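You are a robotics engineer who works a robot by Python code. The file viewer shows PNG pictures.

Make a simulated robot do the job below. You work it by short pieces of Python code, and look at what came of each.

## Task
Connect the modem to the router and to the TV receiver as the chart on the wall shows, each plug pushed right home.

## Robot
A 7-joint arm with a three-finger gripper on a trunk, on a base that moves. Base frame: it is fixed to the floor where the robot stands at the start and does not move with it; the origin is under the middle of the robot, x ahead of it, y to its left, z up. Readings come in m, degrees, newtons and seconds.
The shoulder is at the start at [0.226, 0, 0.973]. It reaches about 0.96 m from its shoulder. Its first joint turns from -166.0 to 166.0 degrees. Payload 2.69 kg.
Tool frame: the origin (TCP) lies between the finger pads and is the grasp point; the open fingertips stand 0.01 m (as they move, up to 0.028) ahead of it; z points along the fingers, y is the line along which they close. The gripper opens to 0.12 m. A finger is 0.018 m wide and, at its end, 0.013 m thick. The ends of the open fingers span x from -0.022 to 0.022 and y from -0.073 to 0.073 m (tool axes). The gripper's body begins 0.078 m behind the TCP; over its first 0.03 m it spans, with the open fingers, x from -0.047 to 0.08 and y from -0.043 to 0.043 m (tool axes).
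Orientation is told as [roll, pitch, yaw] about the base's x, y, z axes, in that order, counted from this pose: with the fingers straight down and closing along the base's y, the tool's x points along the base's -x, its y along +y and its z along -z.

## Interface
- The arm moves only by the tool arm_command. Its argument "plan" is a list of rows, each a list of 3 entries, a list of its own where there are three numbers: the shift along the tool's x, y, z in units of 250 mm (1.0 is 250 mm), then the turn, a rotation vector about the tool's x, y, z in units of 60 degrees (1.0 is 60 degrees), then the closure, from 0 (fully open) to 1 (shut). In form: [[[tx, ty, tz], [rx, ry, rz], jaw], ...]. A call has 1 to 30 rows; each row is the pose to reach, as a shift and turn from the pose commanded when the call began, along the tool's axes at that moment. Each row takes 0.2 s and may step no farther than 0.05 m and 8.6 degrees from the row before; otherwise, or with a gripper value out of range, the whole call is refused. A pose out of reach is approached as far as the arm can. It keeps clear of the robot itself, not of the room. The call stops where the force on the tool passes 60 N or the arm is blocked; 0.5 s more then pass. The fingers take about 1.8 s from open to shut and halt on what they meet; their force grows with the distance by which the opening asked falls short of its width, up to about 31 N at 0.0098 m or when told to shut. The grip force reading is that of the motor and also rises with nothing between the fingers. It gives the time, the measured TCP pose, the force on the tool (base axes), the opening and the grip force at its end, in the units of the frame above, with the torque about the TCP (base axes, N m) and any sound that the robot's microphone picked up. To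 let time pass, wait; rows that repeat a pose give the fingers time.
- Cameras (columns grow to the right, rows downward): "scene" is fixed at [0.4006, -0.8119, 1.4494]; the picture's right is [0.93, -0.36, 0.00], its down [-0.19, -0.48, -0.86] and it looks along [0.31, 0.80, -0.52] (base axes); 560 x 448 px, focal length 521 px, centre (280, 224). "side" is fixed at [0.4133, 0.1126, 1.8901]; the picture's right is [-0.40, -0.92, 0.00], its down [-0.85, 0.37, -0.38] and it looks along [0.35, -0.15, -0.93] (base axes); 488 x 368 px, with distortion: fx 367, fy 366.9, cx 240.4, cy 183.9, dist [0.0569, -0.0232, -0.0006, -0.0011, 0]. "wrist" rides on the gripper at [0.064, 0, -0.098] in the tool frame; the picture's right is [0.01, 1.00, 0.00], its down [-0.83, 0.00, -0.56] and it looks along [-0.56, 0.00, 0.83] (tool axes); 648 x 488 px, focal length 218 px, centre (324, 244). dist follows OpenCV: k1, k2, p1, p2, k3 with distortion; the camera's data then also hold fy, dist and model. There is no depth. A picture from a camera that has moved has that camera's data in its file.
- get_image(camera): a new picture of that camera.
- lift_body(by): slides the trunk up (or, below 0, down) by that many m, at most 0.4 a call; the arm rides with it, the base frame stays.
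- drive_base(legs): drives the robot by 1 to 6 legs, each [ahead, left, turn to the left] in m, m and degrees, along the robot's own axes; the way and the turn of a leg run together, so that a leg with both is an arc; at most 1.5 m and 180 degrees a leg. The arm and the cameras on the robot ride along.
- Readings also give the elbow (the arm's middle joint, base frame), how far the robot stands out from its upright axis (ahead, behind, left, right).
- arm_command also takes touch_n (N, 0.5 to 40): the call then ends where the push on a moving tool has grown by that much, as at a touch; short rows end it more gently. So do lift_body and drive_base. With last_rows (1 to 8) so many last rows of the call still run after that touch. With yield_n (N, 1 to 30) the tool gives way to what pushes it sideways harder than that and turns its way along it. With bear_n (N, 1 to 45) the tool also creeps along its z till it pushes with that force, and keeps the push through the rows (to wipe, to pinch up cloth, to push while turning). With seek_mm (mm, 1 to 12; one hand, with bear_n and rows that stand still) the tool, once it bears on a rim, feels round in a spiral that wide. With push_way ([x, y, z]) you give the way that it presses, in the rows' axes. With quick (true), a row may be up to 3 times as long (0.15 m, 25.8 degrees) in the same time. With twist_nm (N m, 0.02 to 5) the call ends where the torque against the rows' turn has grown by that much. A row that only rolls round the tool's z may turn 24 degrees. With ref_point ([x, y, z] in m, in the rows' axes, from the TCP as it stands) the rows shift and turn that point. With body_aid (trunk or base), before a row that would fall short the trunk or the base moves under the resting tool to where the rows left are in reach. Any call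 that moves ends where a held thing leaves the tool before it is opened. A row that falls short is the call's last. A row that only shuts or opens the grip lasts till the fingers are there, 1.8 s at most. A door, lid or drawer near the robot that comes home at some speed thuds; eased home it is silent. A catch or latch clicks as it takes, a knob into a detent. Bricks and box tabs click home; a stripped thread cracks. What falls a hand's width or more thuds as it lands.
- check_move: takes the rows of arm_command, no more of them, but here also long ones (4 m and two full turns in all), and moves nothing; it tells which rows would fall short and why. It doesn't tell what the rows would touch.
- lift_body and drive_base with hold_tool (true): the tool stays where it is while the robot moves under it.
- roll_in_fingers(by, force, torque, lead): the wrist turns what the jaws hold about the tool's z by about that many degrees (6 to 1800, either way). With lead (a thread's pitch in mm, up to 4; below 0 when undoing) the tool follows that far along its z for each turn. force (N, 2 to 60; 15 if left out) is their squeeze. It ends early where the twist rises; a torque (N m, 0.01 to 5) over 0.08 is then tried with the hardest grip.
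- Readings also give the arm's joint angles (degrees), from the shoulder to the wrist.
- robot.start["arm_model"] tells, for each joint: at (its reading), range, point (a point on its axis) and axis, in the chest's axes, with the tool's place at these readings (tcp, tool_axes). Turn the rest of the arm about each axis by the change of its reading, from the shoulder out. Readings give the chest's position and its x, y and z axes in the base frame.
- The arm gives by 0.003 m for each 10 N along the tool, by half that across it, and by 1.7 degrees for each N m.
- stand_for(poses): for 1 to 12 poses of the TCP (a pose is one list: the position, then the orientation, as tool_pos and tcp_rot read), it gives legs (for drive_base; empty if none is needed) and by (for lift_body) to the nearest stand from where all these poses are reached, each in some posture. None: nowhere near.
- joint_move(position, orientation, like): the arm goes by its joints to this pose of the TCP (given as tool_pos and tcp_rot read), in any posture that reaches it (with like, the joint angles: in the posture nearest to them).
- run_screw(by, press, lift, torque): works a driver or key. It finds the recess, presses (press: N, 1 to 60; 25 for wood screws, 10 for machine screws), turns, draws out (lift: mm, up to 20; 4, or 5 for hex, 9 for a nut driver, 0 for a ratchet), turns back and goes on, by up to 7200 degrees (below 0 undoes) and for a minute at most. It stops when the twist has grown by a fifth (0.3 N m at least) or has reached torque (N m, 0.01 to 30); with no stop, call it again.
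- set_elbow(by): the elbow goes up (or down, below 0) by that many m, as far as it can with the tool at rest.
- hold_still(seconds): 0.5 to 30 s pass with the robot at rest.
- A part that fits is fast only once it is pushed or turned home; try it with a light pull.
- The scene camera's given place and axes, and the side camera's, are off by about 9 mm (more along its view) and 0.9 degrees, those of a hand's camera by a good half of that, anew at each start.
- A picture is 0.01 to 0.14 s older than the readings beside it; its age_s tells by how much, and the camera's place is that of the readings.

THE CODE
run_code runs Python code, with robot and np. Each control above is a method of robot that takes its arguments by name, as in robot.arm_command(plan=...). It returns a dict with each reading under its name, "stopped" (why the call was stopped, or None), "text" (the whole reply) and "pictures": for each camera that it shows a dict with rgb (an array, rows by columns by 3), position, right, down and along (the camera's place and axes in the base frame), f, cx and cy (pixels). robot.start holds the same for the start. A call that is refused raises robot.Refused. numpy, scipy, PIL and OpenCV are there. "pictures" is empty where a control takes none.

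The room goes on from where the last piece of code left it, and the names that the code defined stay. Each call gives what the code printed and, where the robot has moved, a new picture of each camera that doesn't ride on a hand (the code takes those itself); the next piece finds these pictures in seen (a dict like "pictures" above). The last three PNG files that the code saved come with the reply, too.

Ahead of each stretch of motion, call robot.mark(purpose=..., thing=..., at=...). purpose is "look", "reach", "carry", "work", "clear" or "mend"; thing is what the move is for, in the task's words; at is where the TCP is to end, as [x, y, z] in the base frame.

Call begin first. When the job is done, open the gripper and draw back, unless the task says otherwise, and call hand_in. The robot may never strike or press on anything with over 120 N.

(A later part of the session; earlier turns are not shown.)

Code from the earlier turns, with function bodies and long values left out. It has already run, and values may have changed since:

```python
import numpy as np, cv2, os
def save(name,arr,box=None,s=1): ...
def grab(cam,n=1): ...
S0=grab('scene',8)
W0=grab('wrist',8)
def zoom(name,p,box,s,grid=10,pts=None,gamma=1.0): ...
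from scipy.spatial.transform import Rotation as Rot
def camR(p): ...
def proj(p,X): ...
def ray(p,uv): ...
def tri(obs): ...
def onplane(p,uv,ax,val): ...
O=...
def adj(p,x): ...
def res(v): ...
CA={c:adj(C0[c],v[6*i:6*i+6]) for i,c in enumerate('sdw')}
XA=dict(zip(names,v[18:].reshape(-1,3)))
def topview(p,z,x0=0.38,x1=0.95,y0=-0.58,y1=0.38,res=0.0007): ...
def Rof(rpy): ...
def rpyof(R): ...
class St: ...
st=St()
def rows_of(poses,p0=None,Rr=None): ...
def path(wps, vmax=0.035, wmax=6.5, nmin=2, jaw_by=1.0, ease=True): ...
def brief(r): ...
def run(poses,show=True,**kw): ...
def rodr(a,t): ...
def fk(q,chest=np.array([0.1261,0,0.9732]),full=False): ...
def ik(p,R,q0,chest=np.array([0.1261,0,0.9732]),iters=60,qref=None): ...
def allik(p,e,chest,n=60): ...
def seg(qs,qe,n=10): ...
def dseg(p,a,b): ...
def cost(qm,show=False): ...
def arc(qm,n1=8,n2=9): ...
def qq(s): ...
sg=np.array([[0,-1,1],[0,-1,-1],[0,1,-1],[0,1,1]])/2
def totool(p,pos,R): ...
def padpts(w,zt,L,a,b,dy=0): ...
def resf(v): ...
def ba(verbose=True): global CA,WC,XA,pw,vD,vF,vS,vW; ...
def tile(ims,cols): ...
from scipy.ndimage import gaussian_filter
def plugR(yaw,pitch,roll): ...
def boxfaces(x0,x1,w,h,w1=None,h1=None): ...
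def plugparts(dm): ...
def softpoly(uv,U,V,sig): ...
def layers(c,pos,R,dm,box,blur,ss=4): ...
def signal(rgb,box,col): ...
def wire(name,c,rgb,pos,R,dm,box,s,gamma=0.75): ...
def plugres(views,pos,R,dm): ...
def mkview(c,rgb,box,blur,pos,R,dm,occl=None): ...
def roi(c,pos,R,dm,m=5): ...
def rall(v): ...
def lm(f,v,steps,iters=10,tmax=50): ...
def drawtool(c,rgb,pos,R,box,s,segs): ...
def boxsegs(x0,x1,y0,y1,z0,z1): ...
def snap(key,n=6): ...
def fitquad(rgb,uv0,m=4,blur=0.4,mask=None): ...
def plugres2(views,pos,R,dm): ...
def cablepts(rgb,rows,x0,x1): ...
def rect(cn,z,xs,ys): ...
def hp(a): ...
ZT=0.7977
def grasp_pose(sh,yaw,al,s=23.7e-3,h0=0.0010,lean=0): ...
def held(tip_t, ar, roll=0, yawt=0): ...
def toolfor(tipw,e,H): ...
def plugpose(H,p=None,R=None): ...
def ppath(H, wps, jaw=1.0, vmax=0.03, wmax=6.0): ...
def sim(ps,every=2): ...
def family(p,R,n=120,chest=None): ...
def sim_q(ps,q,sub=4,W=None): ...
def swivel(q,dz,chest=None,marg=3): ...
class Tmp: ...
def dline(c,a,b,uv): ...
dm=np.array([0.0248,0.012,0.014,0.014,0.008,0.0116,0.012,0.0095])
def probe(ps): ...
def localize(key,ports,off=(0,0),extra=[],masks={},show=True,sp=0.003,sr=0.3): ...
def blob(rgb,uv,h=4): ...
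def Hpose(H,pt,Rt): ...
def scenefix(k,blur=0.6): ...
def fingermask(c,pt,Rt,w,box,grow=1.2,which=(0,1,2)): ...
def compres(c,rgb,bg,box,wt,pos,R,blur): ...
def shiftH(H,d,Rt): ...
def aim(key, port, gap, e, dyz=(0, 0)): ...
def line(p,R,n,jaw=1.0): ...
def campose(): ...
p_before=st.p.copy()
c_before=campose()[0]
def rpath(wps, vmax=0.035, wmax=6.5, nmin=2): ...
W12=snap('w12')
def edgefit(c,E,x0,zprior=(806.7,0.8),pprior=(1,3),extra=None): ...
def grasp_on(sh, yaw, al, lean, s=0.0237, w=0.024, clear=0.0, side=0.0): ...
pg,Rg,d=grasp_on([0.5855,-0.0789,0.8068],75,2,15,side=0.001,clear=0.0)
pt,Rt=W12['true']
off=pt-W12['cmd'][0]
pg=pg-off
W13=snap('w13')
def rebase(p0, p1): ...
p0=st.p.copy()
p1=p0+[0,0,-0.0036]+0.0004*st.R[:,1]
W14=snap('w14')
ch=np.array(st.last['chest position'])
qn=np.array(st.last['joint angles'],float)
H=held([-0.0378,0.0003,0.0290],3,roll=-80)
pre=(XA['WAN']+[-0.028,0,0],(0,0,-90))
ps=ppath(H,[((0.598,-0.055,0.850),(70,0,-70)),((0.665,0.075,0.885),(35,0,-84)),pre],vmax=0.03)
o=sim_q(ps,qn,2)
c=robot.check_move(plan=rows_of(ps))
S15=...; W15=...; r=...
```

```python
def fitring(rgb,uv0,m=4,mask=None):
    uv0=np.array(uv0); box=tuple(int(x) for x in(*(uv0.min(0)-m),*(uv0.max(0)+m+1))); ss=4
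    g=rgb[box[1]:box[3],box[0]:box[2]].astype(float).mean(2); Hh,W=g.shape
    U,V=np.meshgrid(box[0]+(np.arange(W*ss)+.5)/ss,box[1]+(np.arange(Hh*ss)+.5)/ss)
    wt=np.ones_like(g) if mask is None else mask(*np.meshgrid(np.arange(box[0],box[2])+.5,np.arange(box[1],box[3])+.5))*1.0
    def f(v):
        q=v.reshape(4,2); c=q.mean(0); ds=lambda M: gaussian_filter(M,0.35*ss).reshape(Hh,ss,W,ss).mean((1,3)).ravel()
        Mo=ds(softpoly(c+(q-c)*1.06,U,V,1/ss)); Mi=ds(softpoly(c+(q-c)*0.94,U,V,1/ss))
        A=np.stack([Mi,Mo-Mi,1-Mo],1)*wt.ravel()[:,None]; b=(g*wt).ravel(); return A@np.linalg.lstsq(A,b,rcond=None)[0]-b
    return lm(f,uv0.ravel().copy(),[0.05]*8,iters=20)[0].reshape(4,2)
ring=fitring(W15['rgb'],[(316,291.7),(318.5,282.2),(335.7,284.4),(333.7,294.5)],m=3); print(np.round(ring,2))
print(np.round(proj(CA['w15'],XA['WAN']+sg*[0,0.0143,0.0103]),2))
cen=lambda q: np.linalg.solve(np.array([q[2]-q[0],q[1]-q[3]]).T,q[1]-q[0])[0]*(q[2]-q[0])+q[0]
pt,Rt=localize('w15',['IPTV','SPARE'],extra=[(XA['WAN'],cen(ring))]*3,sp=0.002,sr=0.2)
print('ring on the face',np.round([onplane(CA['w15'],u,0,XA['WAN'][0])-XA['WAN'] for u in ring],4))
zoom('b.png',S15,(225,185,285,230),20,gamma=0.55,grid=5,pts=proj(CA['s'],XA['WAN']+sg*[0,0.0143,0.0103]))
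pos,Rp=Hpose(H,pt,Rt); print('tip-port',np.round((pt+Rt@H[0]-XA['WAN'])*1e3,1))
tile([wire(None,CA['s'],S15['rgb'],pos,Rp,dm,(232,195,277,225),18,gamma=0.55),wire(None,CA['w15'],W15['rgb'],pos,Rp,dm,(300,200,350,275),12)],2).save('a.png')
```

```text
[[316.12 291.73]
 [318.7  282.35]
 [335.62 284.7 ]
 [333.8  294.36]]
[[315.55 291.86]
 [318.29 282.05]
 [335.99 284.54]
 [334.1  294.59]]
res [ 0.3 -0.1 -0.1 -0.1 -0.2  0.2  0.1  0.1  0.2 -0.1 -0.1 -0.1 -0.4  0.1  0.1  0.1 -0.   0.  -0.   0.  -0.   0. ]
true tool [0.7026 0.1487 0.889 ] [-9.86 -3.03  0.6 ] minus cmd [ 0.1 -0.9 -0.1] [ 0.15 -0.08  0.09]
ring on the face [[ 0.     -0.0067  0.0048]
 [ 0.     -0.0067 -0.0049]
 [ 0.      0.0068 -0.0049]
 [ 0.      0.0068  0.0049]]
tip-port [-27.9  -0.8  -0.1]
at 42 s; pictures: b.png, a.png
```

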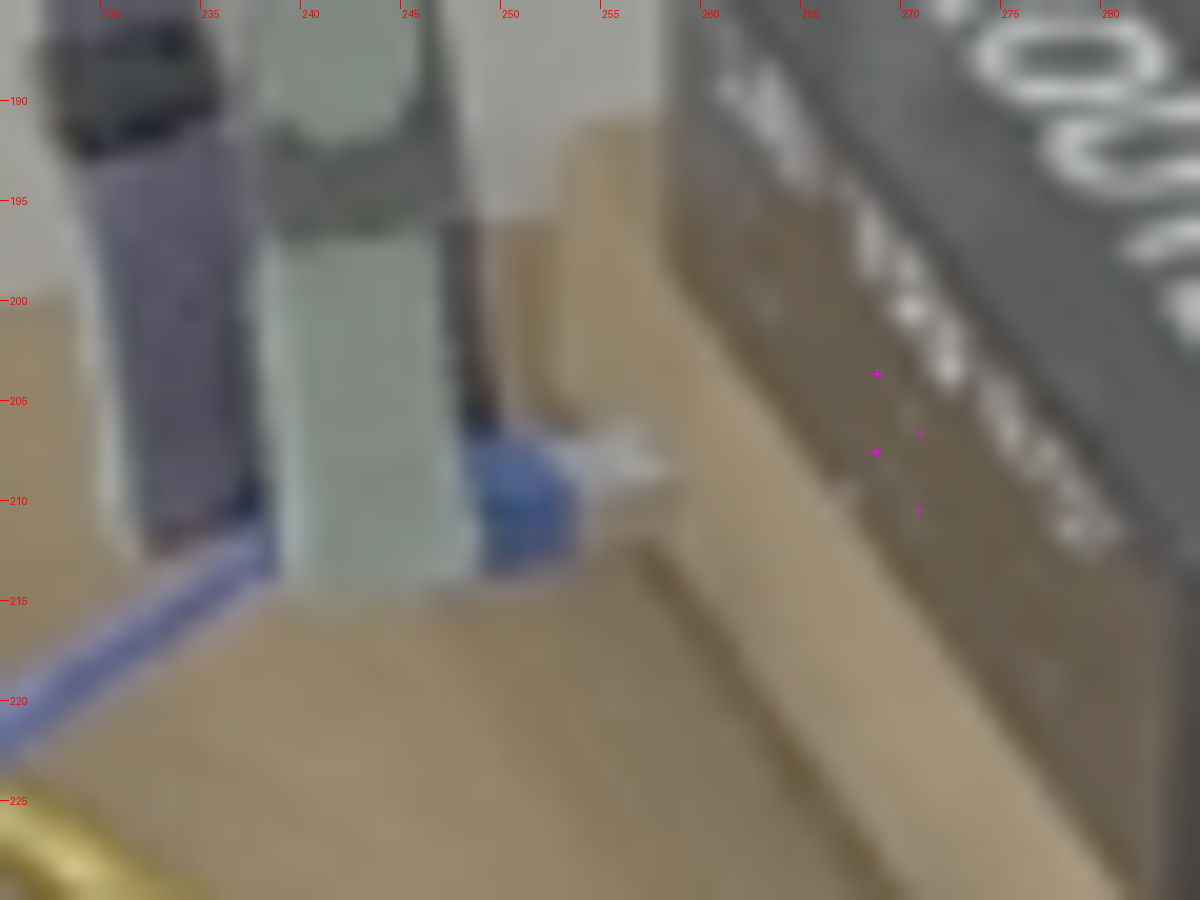

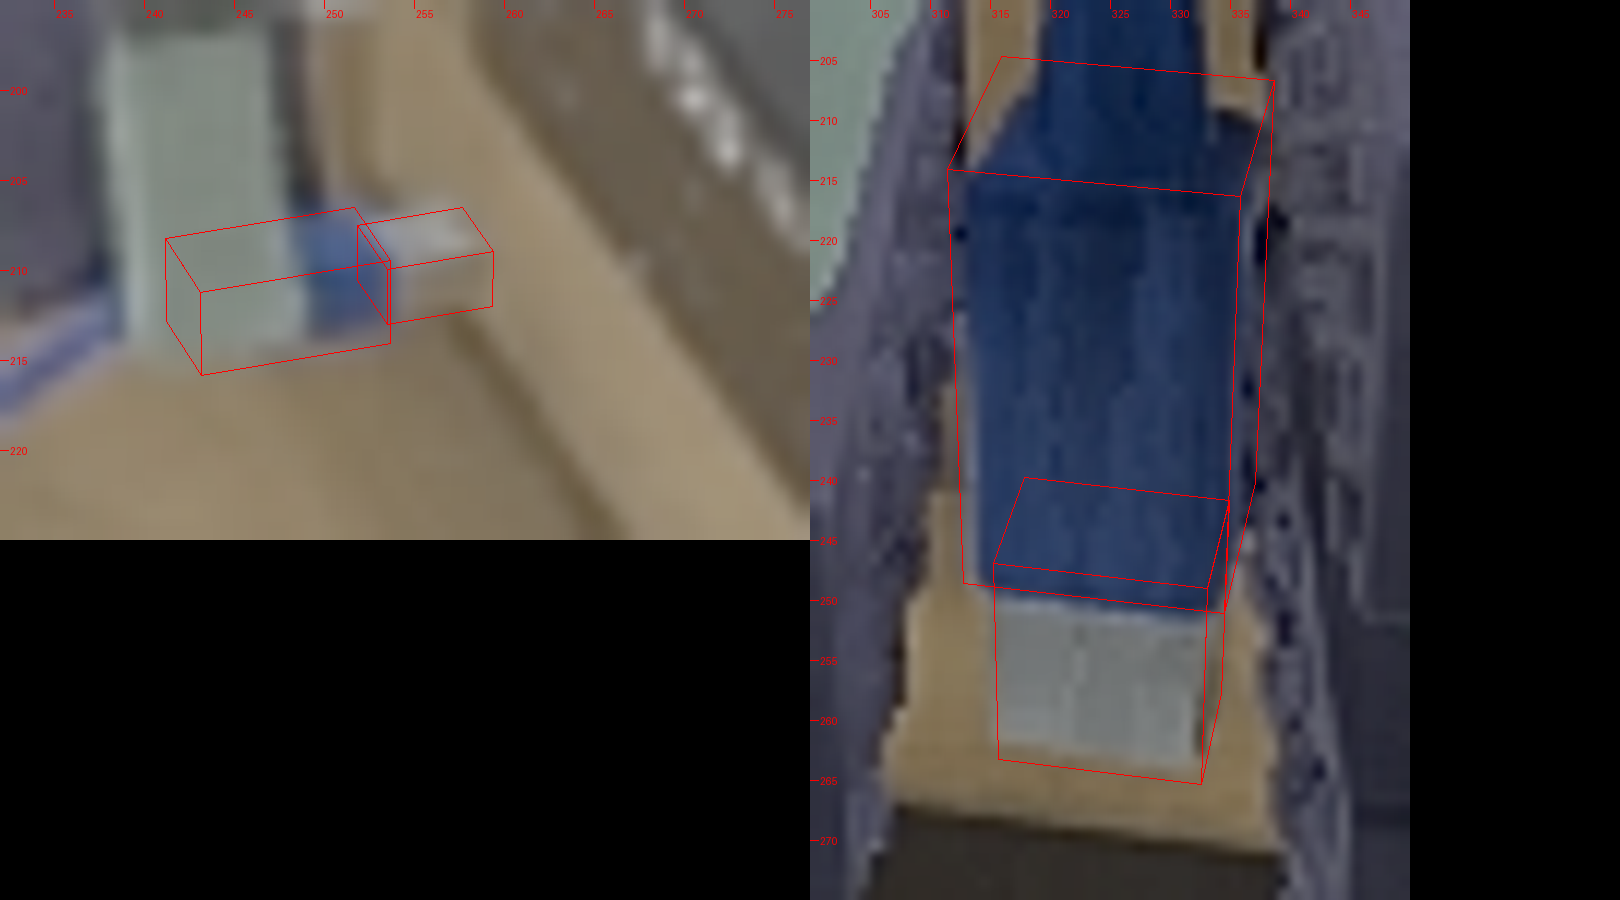

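```python
def scenefit(c,S,pos,Rp,pt,Rt,w,dirs,bg=None,x0=None,blur=0.45,cut=None):
    bg=S0['rgb'] if bg is None else bg
    u=proj(c,np.array([pos+Rp@[-0.012,0,0],pos+Rp@[0.014,0,0]])); box=(int(u[0,0])-5,int(u[:,1].min())-8,int(u[1,0])+6,int(u[:,1].max())+8)
    wt=~fingermask(c,pt,Rt,w,box,which=(0,),grow=1.0)&(sum(layers(c,pos,Rp,dm,box,1.2))>0.02)
    fm=fingermask(c,pt,Rt,w,box,which=(2,),grow=0.6); wt&=~(fm&(sum(layers(c,pos,Rp,dm,box,0.5))<0.9))
    dirs=np.array(dirs)
    f=lambda v: compres(c,S['rgb'],bg,box,wt,pos+v@dirs/1e3,Rp,blur)
    return lm(f,np.zeros(len(dirs)) if x0 is None else x0,[.1]*len(dirs))
cw=dict(CA['s']); cw['cx']+=0.15; cw['cy']+=0.15
print('x,z',scenefit(cw,S15,pos,Rp,pt,Rt,0.015,[[1,0,0],[0,0,1]]))
rayd=pos-CA['w15']['position']; rayd/=np.linalg.norm(rayd); print(rayd,scenefit(cw,S15,pos,Rp,pt,Rt,0.015,[rayd]))
# check of the scene camera near the router: where it sees the router's corners and screw
for k in('r_sR','r_fr'): print(k,np.round(proj(CA['s'],XA[k])[0]-O[k]['s'],2))
```

```text
x,z (array([-0.73878167,  1.43133674]), np.float64(293.68269235908446))
[ 0.59973797 -0.13736273 -0.78831837] (array([-1.50305376]), np.float64(300.6473694999337))
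r_sR [ 0.06 -0.18]
r_fr [0.04 0.24]
at 42 s; pictures: none, as the robot has not moved
```

```python
H=held([-0.0378,0.0003,0.0290],3,roll=-80)
H=shiftH(H,-0.0012*rayd-0.0003*Rt[:,1],Rt); H=(H[0],Rot.from_euler('z',1.0,degrees=True).as_matrix()@H[1])
print('plug angles now',plugpose(H,pt,Rt)[1])
p,R=aim('w15','WAN',0.003,(0,0,-90))
r=run(line(p,R,4),show=False); brief(r)
W16=snap('w16'); S16=grab('scene',8)
pt,Rt=localize('w16',['IPTV','SPARE'],sp=0.002,sr=0.2)
pos,Rp=Hpose(H,pt,Rt); print('tip-port',np.round((pt+Rt@H[0]-XA['WAN'])*1e3,1))
im=wire(None,CA['w16'],W16['rgb'],pos,Rp,dm,(300,205,350,285),12,gamma=0.55)
tile([wire(None,cw,S16['rgb'],pos,Rp,dm,(250,195,280,220),20,gamma=0.55),im,zoom(None,W16,(305,235,345,280),15,grid=5,gamma=0.55,pts=proj(CA['w16'],XA['WAN']+sg*[0,0.0135,0.0097]))],3).save('a.png')
```

```text
plug angles now [ -0.89454488  -0.24921336 -89.79509594]
stopped None; clock 42.7; tool_pos [0.7277, 0.1499, 0.8885]; tcp_rot [-9.9, -3.0, 1.1]; ft_force [-0.2, -0.8, 0.1]; moment [0.03, 0.01, 0.01]; grip_width 0.015; grip_force 30.6; joint angles [-67.0, 93.7, 71.2, 93.1, 77.7, 101.1, 149.6]; elbow [0.3962, 0.3195, 1.0015]; 
tool by camera [0.7266 0.1505 0.8879] [-9.95 -3.03  1.16]
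res [ 0.5 -0.2 -0.1 -0.1 -0.3  0.1  0.1  0.2  0.3 -0.2 -0.  -0.2 -0.7  0.2  0.1  0. ]
true tool [0.7292 0.1483 0.8873] [-9.99 -2.97  1.11] minus cmd [ 1.  -1.8 -1.1] [ 0.23 -0.27 -0.3 ]
tip-port [-2.  -1.  -0.9]
at 43 s; pictures: scene, side, a.png
```

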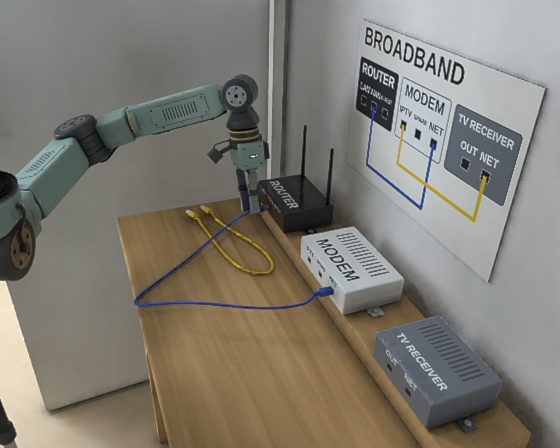

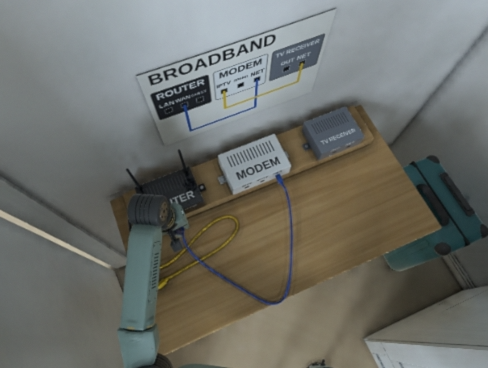

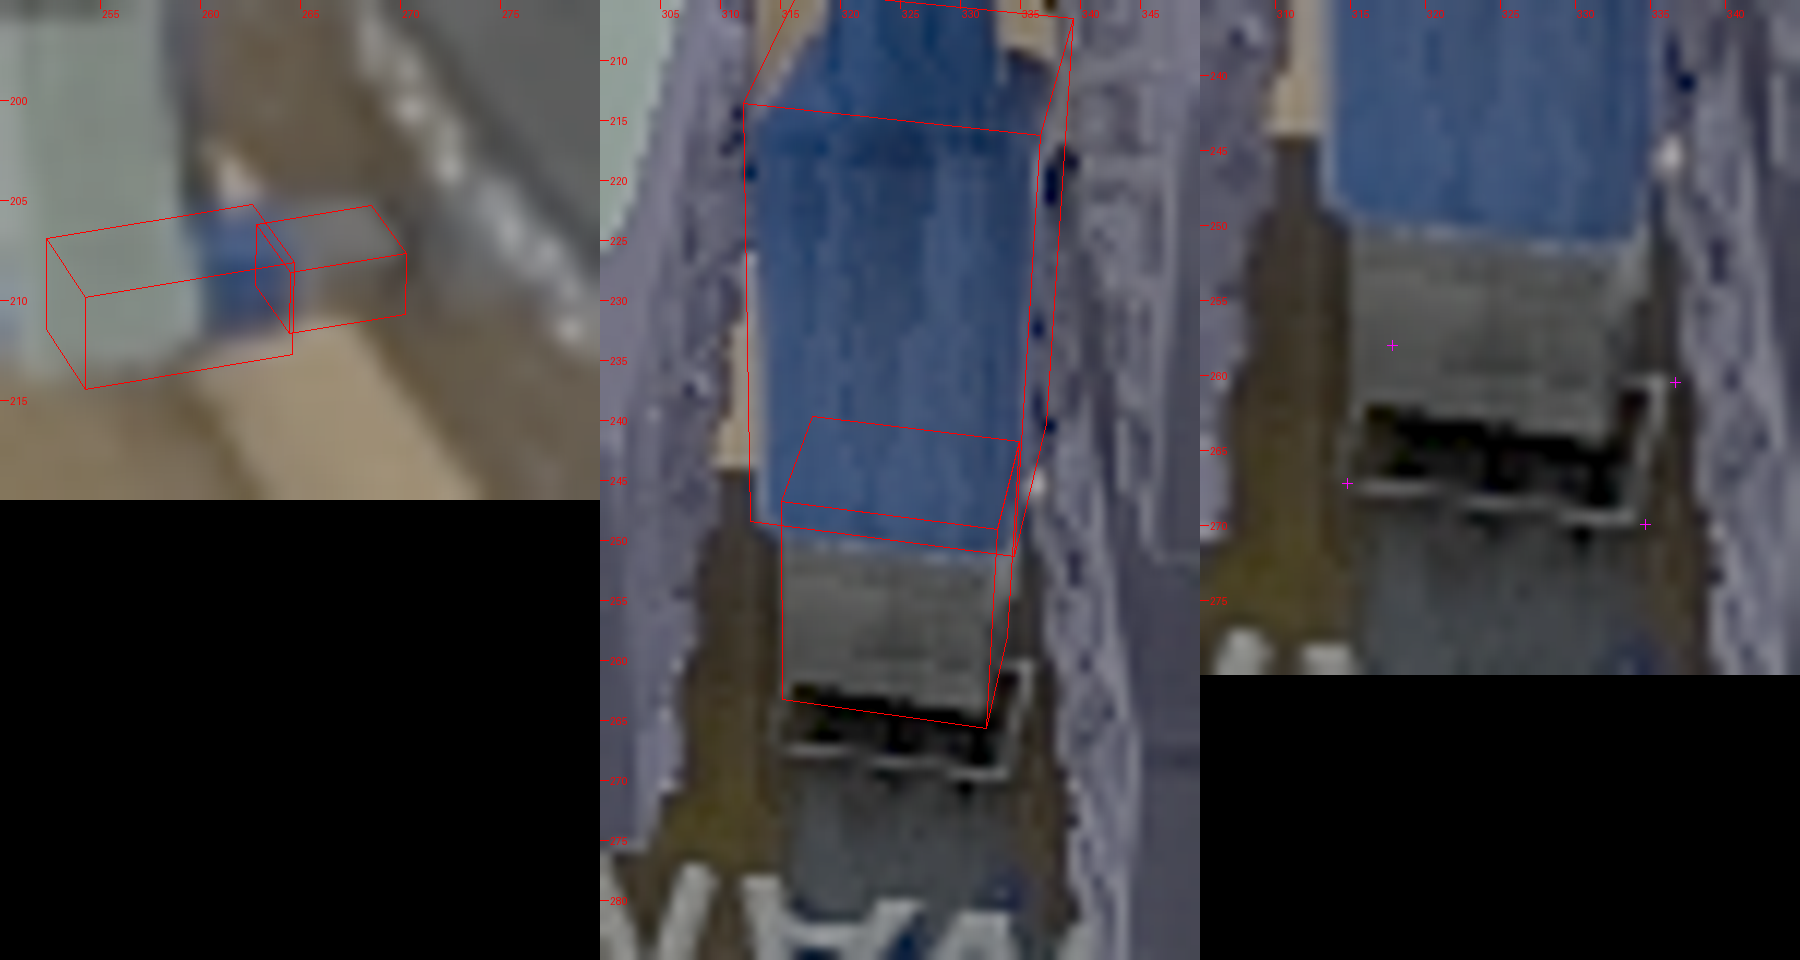

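```python
def insert(port,gap,dy=0,dz=0):
    global c_before,p_before
    p_before=st.p.copy(); c_before=campose()[0]; rebase.off=c_before-st.p
    robot.mark(purpose='work',thing='push plug into '+port,at=(st.p+[gap+0.013,0,0]).tolist())
    p1=st.p+[gap+0.006,dy,dz]
    ps=[(p_before+[(gap+0.006)*s,dy*min(1,3*s),dz*min(1,3*s)],st.R,1.0) for s in np.arange(1,7)/6]
    r=run(ps,touch_n=6,show=False); brief(r); print('moved',np.round((campose()[0]-c_before)*1e3,1))
    if r['stopped']: rebase(p_before,p1); return False
    p0=st.p.copy(); p1=p0+[0.0135,0,0]
    r=run(line(p1,st.R,10),touch_n=26); print('moved',np.round((campose()[0]-c_before)*1e3,1))
    if r['stopped']: rebase(p0,p1)
    return True
ok=insert('router WAN',0.0027,dy=0.0004)
W17=snap('w17'); S17=grab('scene',8)
tile([zoom(None,S17,(250,195,285,220),22,grid=5,gamma=0.55),zoom(None,W17,(300,205,350,275),12,grid=5,gamma=0.55)],2).save('a.png')
```

```text
stopped None; clock 44.6; tool_pos [0.7339, 0.1499, 0.8899]; tcp_rot [-10.2, -2.6, 1.5]; ft_force [-3.4, -0.9, 0.2]; moment [-0.02, 0.08, -0.03]; grip_width 0.0148; grip_force 30.7; joint angles [-65.9, 93.8, 71.4, 91.1, 77.6, 101.2, 150.0]; elbow [0.4051, 0.3119, 1.0021]; 
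moved [ 7.4 -0.3 -0.1]
clock: 47.0
tool_pos: [0.7424, 0.1503, 0.8889]
tcp_rot: [-10.1, -1.8, 1.3]
ft_force: [-19.3, -0.7, 2.3]
moment: [0.0, 0.49, -0.08]
grip_width: 0.0148
grip_force: 30.8
joint angles: [-64.1, 94.2, 72.0, 88.3, 77.7, 101.9, 151.1]
elbow: [0.4143, 0.3057, 1.0068]
joints allow a turn about the tool's z of: [20.0, -330.0]
trunk travel left (down, up): [-0.548, 0.065]
robot x, y, heading: [-0.0041, 0.0006, 0.1]
stands out: [0.787, 0.306, 0.373, 0.306]
chest position: [0.1245, 0.0005, 0.9702]
chest axes: [[1.0, 0.0001, 0.0013], [-0.0001, 1.0, 0.0001], [-0.0013, -0.0001, 1.0]]
heard: snap
cmd [0.7504 0.1504 0.8884] [-10.21  -2.7    1.42]
moved [14.9  0.6  1.1]
tool by camera [0.7415 0.1511 0.889 ] [-10.19  -1.87   1.26]
at 47 s; pictures: scene, side, a.png
```

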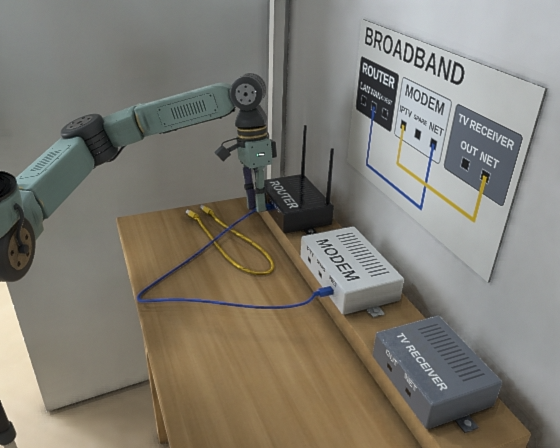

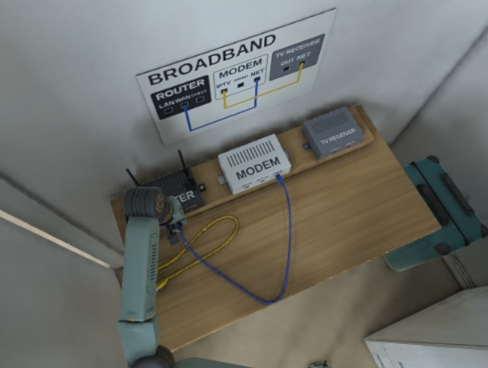

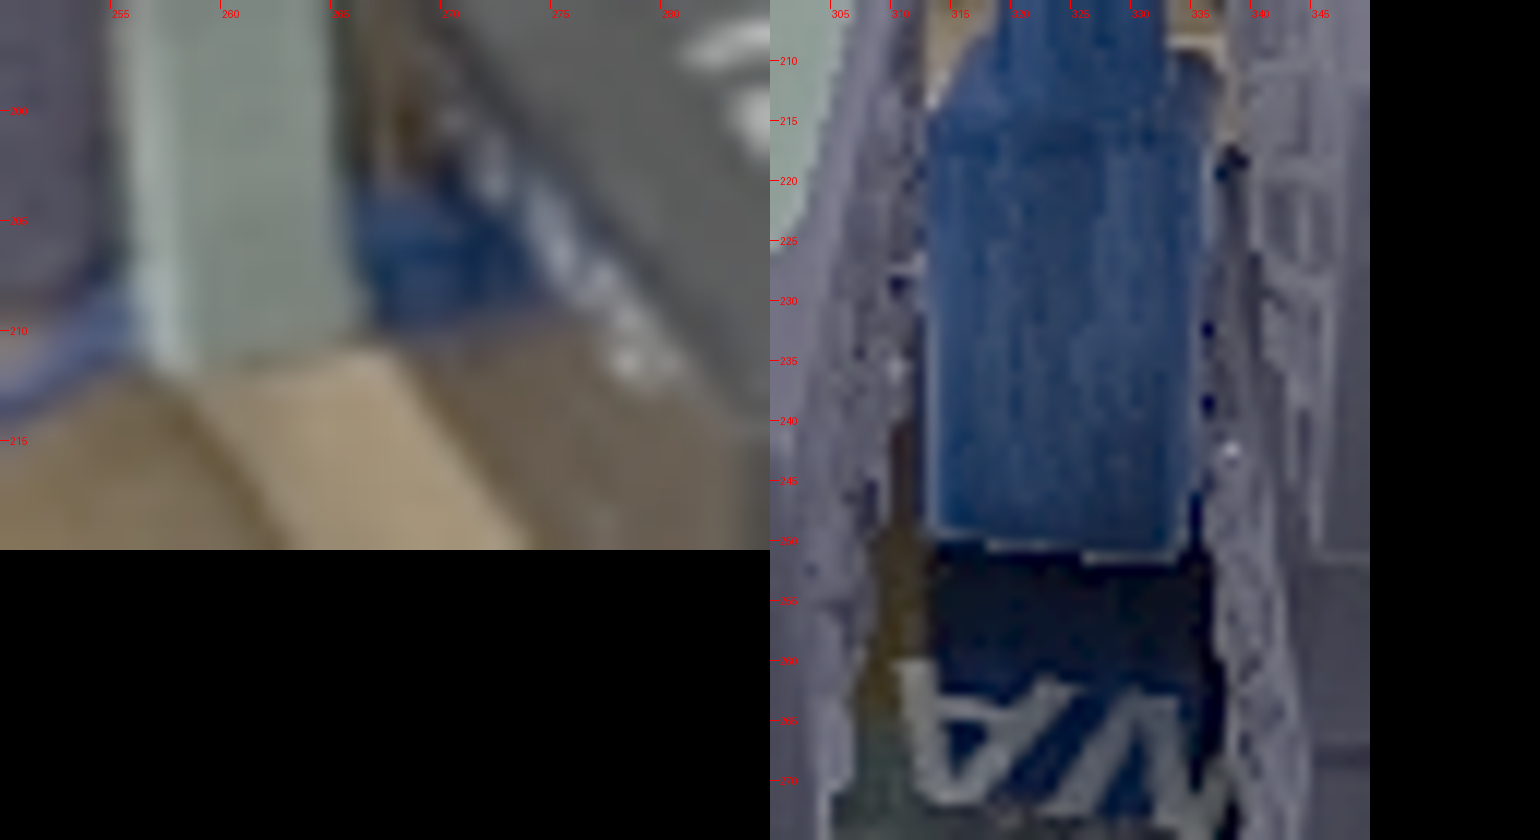

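```python
def pull(name,d):
    robot.mark(purpose='work',thing='light pull on plug in '+name,at=(st.p+[-d,0,0]).tolist())
    ps=line(st.p+[-d,0,0],st.R,3); r=run(ps+[ps[-1]]*2,show=False); brief(r); print('mean',r.get('mean force'),r.get('heard'))
    print('moved',np.round((campose()[0]-c_before)*1e3,1))
pull('router WAN',0.0093)
W18=snap('w18'); S18=grab('scene',8)
tile([zoom(None,S18,(250,195,285,220),22,grid=5,gamma=0.55),zoom(None,W18,(300,205,350,275),12,grid=5,gamma=0.55)],2).save('a.png')
zoom('b.png',W15,(495,0,648,145),9,gamma=0.7,grid=5)
zoom('c.png',S18,(175,195,225,230),20,gamma=0.7,grid=5)
```

```text
stopped None; clock 48.1; tool_pos [0.741, 0.1519, 0.8883]; tcp_rot [-10.1, -3.0, 1.5]; ft_force [4.4, -0.4, -1.0]; moment [-0.01, -0.06, 0.0]; grip_width 0.0148; grip_force 30.9; joint angles [-65.2, 93.9, 71.6, 90.1, 78.2, 100.8, 150.4]; elbow [0.4058, 0.3125, 1.0039]; 
mean [4.92, -0.07, -0.77] None
moved [15.  -0.8 -0.9]
tool by camera [0.7415 0.1498 0.887 ] [-10.17  -3.13   1.58]
at 48 s; pictures: scene, side, a.png, b.png, c.png
```

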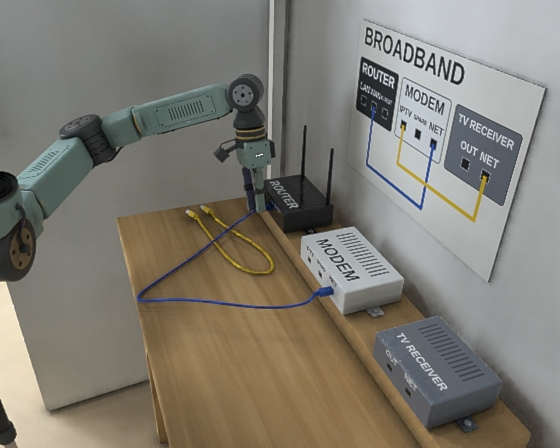

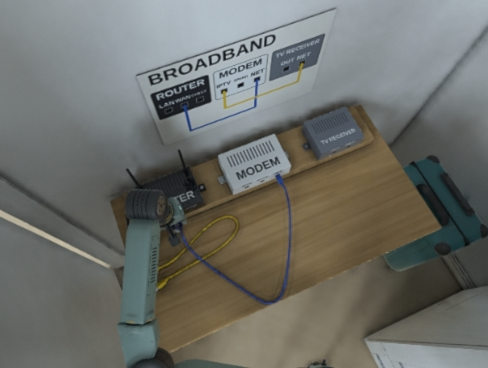

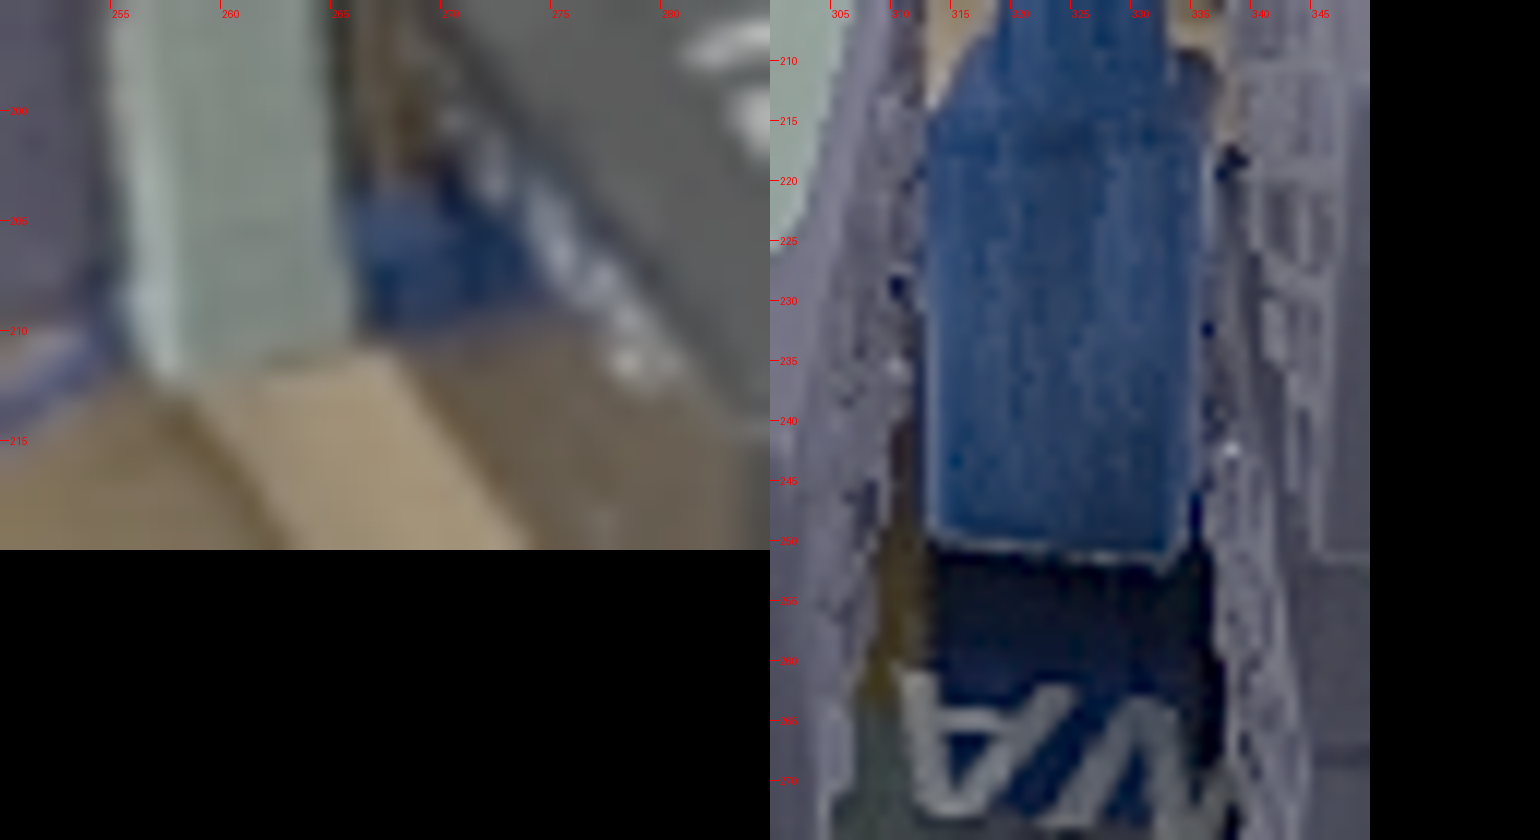

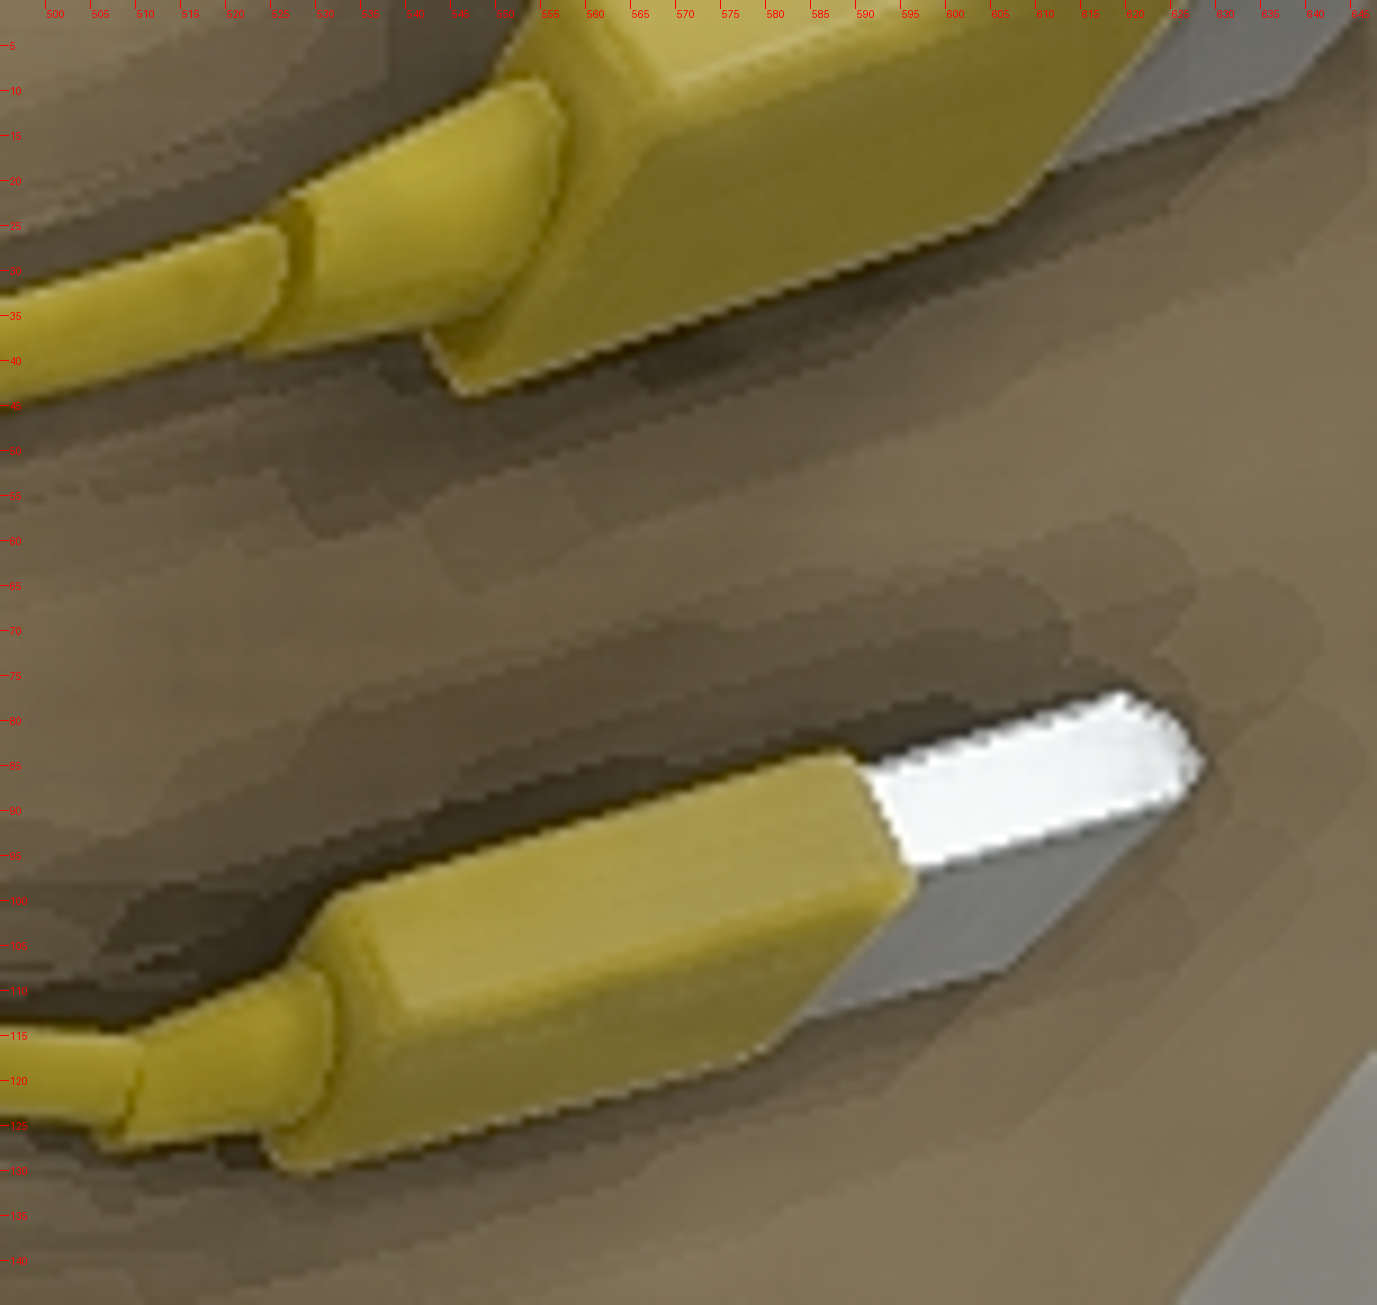

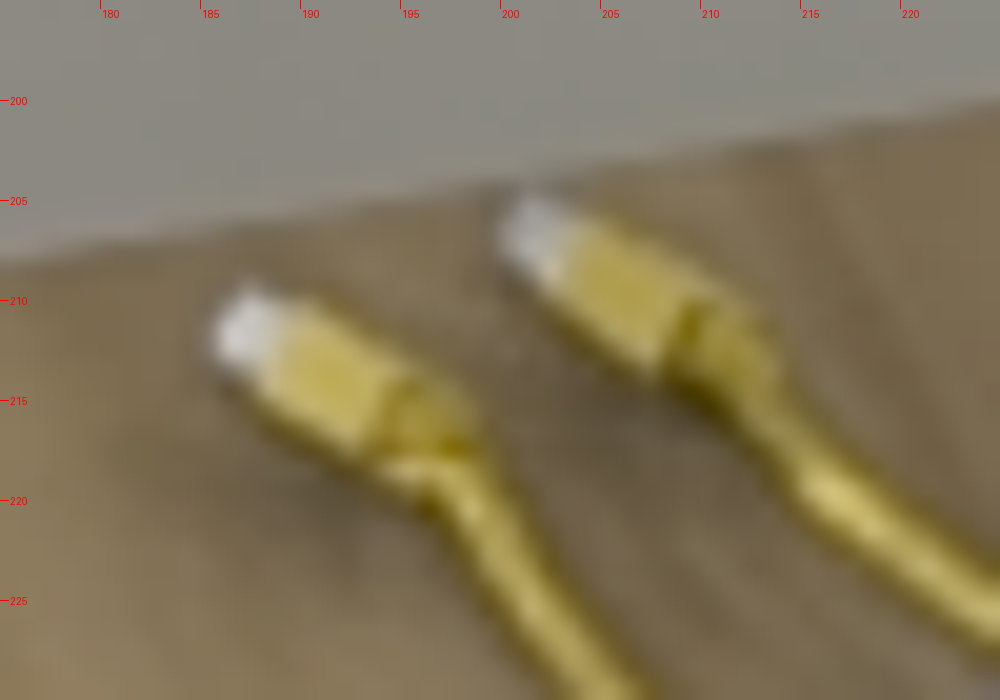

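```python
E=[('b',1,1,[(533.3,99.2),(583.9,83.6)]),('b',-1,1,[(540.6,113.3),(595,98)]),('b',-1,-1,[(530.6,130.2),(578.3,117.8)]),
   ('n',1,1,[(592.8,85),(618.3,77)]),('n',-1,1,[(597.8,96.3),(625,89)]),('n',-1,-1,[(585.6,113.1),(605.6,108.1)]),
   ('f',0,1,[(591.1,85.6),(595.6,95.6)]),('f',-1,0,[(595,101.7),(583.9,112.8)]),('r',0,1,[(533.3,100.6),(538.9,112.2)])]
xB=edgefit(CA['w15'],E,[649,280,807,106,1,-50])
tile([wire(None,CA['s'],S18['rgb'],xB[:3]/1e3,plugR(*xB[3:]),dm,(190,197,220,222),22),wire(None,CA['w15'],W15['rgb'],xB[:3]/1e3,plugR(*xB[3:]),dm,(505,65,640,140),6),wire(None,CA['w'],W0['rgb'],xB[:3]/1e3,plugR(*xB[3:]),dm,(275,272,310,295),20)],2).save('a.png')
```

```text
[651.  279.4 806.1 107.8   1.9 -51.7] [-1.9  1.   0.5  2.2 -0.1  0.4  1.1 -1.1  0.   0.5  0.4  1.   1.7 -2.5  1.1 -0.7  0.8  1.  -0.7  0.3]
at 48 s; pictures: a.png
```

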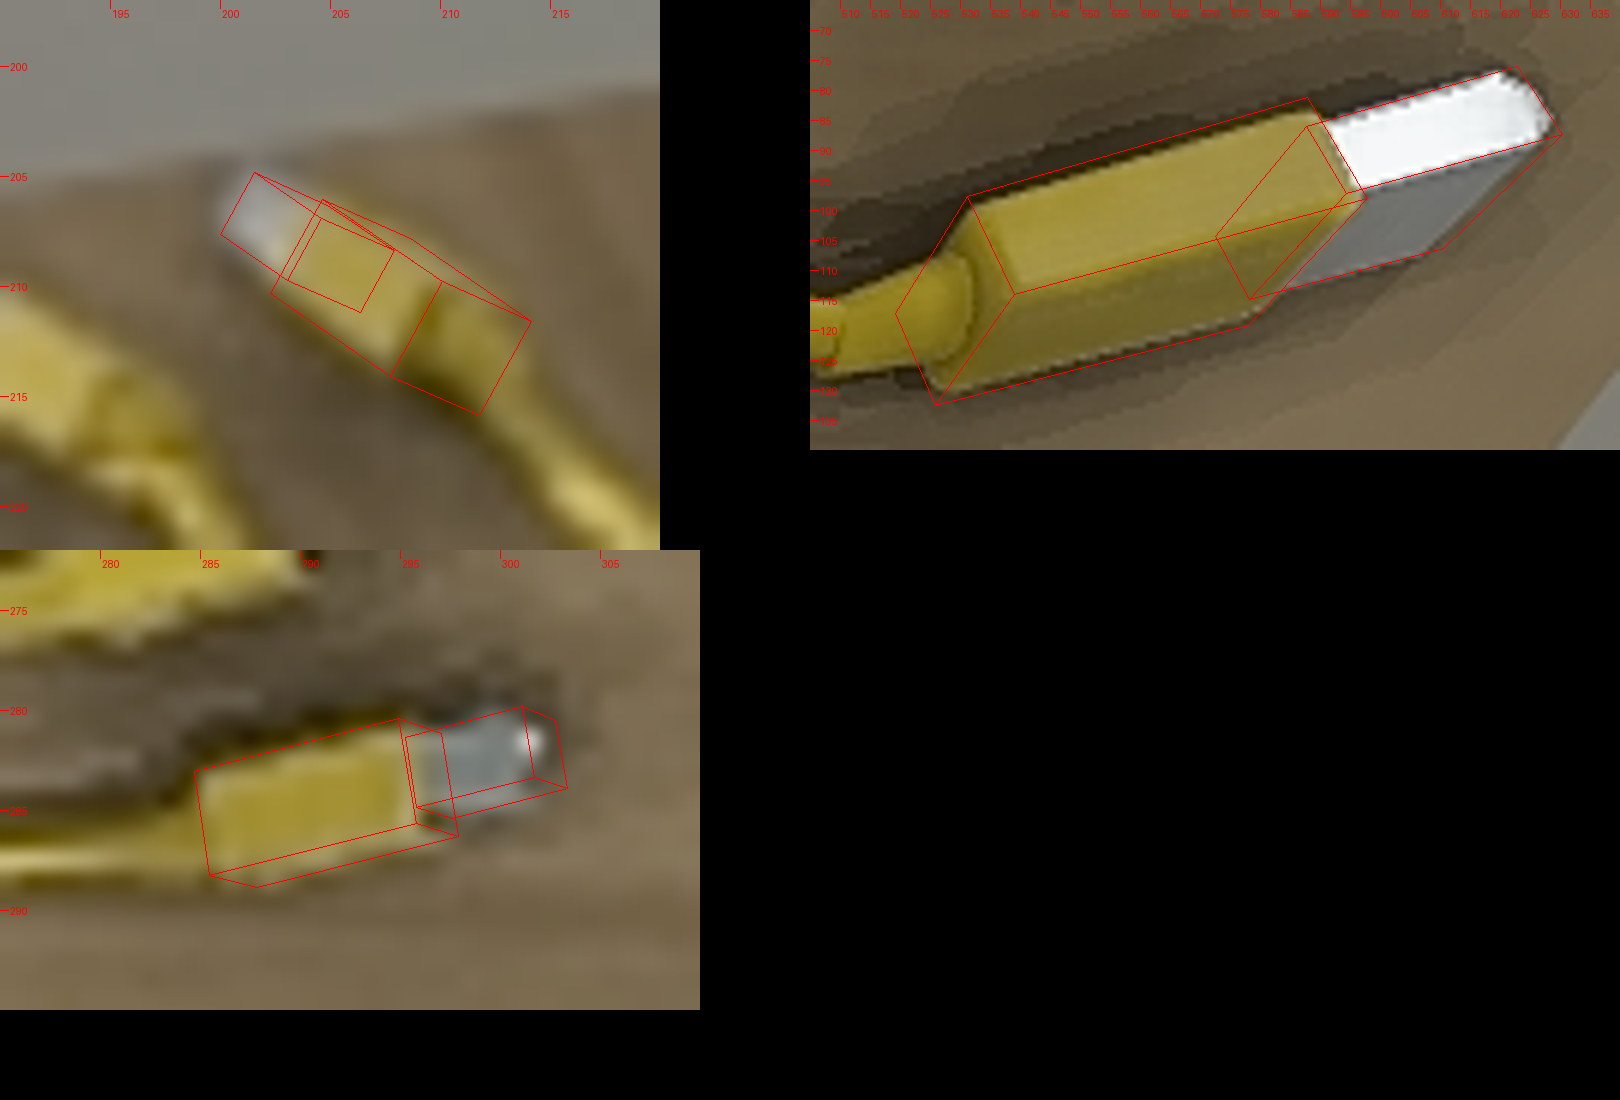

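```python
def release(back=0.002,jaw=0.78):
    pN=st.p+[back,0,0]; RN=st.R.copy()
    return [(pN,RN,1.0),(pN,RN,jaw),(pN,RN,jaw)]+[(pN-RN[:,2]*d+[-d/5,0,0],RN,jaw) for d in(0.004,0.014,0.028)]
pg,Rg,d=grasp_on(xB[:3]/1e3,107.5,2,9,side=0.0005,clear=0.001); print(pg,d)
rel_=release(); ch=np.array(st.last['chest position']); qn=np.array(st.last['joint angles'],float)
with Tmp(*rel_[-1][:2]):
    j=st.jaw; st.jaw=0.78
    ps=rpath([(np.array([0.700,0.195,0.925]),Rof((-2,-2,45)),0.79),(pg-Rg[:,2]*0.04,Rg,0.80)],wmax=7.5); st.jaw=j
o=sim_q(rel_+ps,qn,2); print(len(ps),all(x[1] for x in o),np.round(o[-1][0]),np.round(fk(o[-1][0],ch,True)[2][3],3))
c=robot.check_move(plan=rows_of(rel_+ps+[(pg,Rg,0.8)])); print(c['text'])
if 'every' in c['text']:
    robot.mark(purpose='clear',thing='blue plug in router WAN',at=rel_[-1][0].tolist())
    r=run(rel_,show=False); brief(r)
    robot.mark(purpose='reach',thing='yellow cable, first plug',at=pg.tolist())
    r=run(ps)
    W19=snap('w19'); S19=grab('scene',8)
    save('a.png',W19['rgb'],s=2)
    zoom('b.png',W19,(285,140,385,250),10,gamma=0.7,grid=5)
```

```text
[0.66167042 0.25697333 0.83077896] 0.0034238135141818884
17 True [-75. 103.  84.  89.  73. 105.  56.] [0.353 0.328 1.056]
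every row is in reach
stopped None; clock 50.1; tool_pos [0.7345, 0.1555, 0.9172]; tcp_rot [-9.9, -2.6, 1.6]; ft_force [-0.1, -0.4, -0.4]; moment [-0.01, 0.03, -0.01]; grip_width 0.0265; grip_force 0.0; joint angles [-65.4, 96.2, 69.6, 88.9, 76.0, 103.3, 150.6]; elbow [0.4042, 0.3118, 1.0213]; 
clock: 54.0
tool_pos: [0.6661, 0.2586, 0.8708]
tcp_rot: [9.2, -2.0, 107.7]
ft_force: [-0.3, -0.5, -0.9]
moment: [-0.01, -0.04, 0.01]
grip_width: 0.0247
grip_force: 0.1
joint angles: [-75.0, 108.1, 88.5, 89.4, 68.7, 100.4, 57.0]
elbow: [0.349, 0.3213, 1.0827]
joints allow a turn about the tool's z of: [110.0, -90.0]
trunk travel left (down, up): [-0.548, 0.065]
robot x, y, heading: [-0.004, 0.0006, 0.1]
stands out: [0.755, 0.306, 0.39, 0.306]
chest position: [0.1259, 0.0, 0.9692]
chest axes: [[1.0, 0.0, -0.0001], [0.0, 1.0, 0.0], [0.0001, 0.0, 1.0]]
cmd [0.6681 0.2575 0.8703] [  9.   -2.  107.5]
tool by camera [0.6659 0.2566 0.871 ] [  9.02  -2.08 107.46]
at 54 s; pictures: scene, side, a.png, b.png
```

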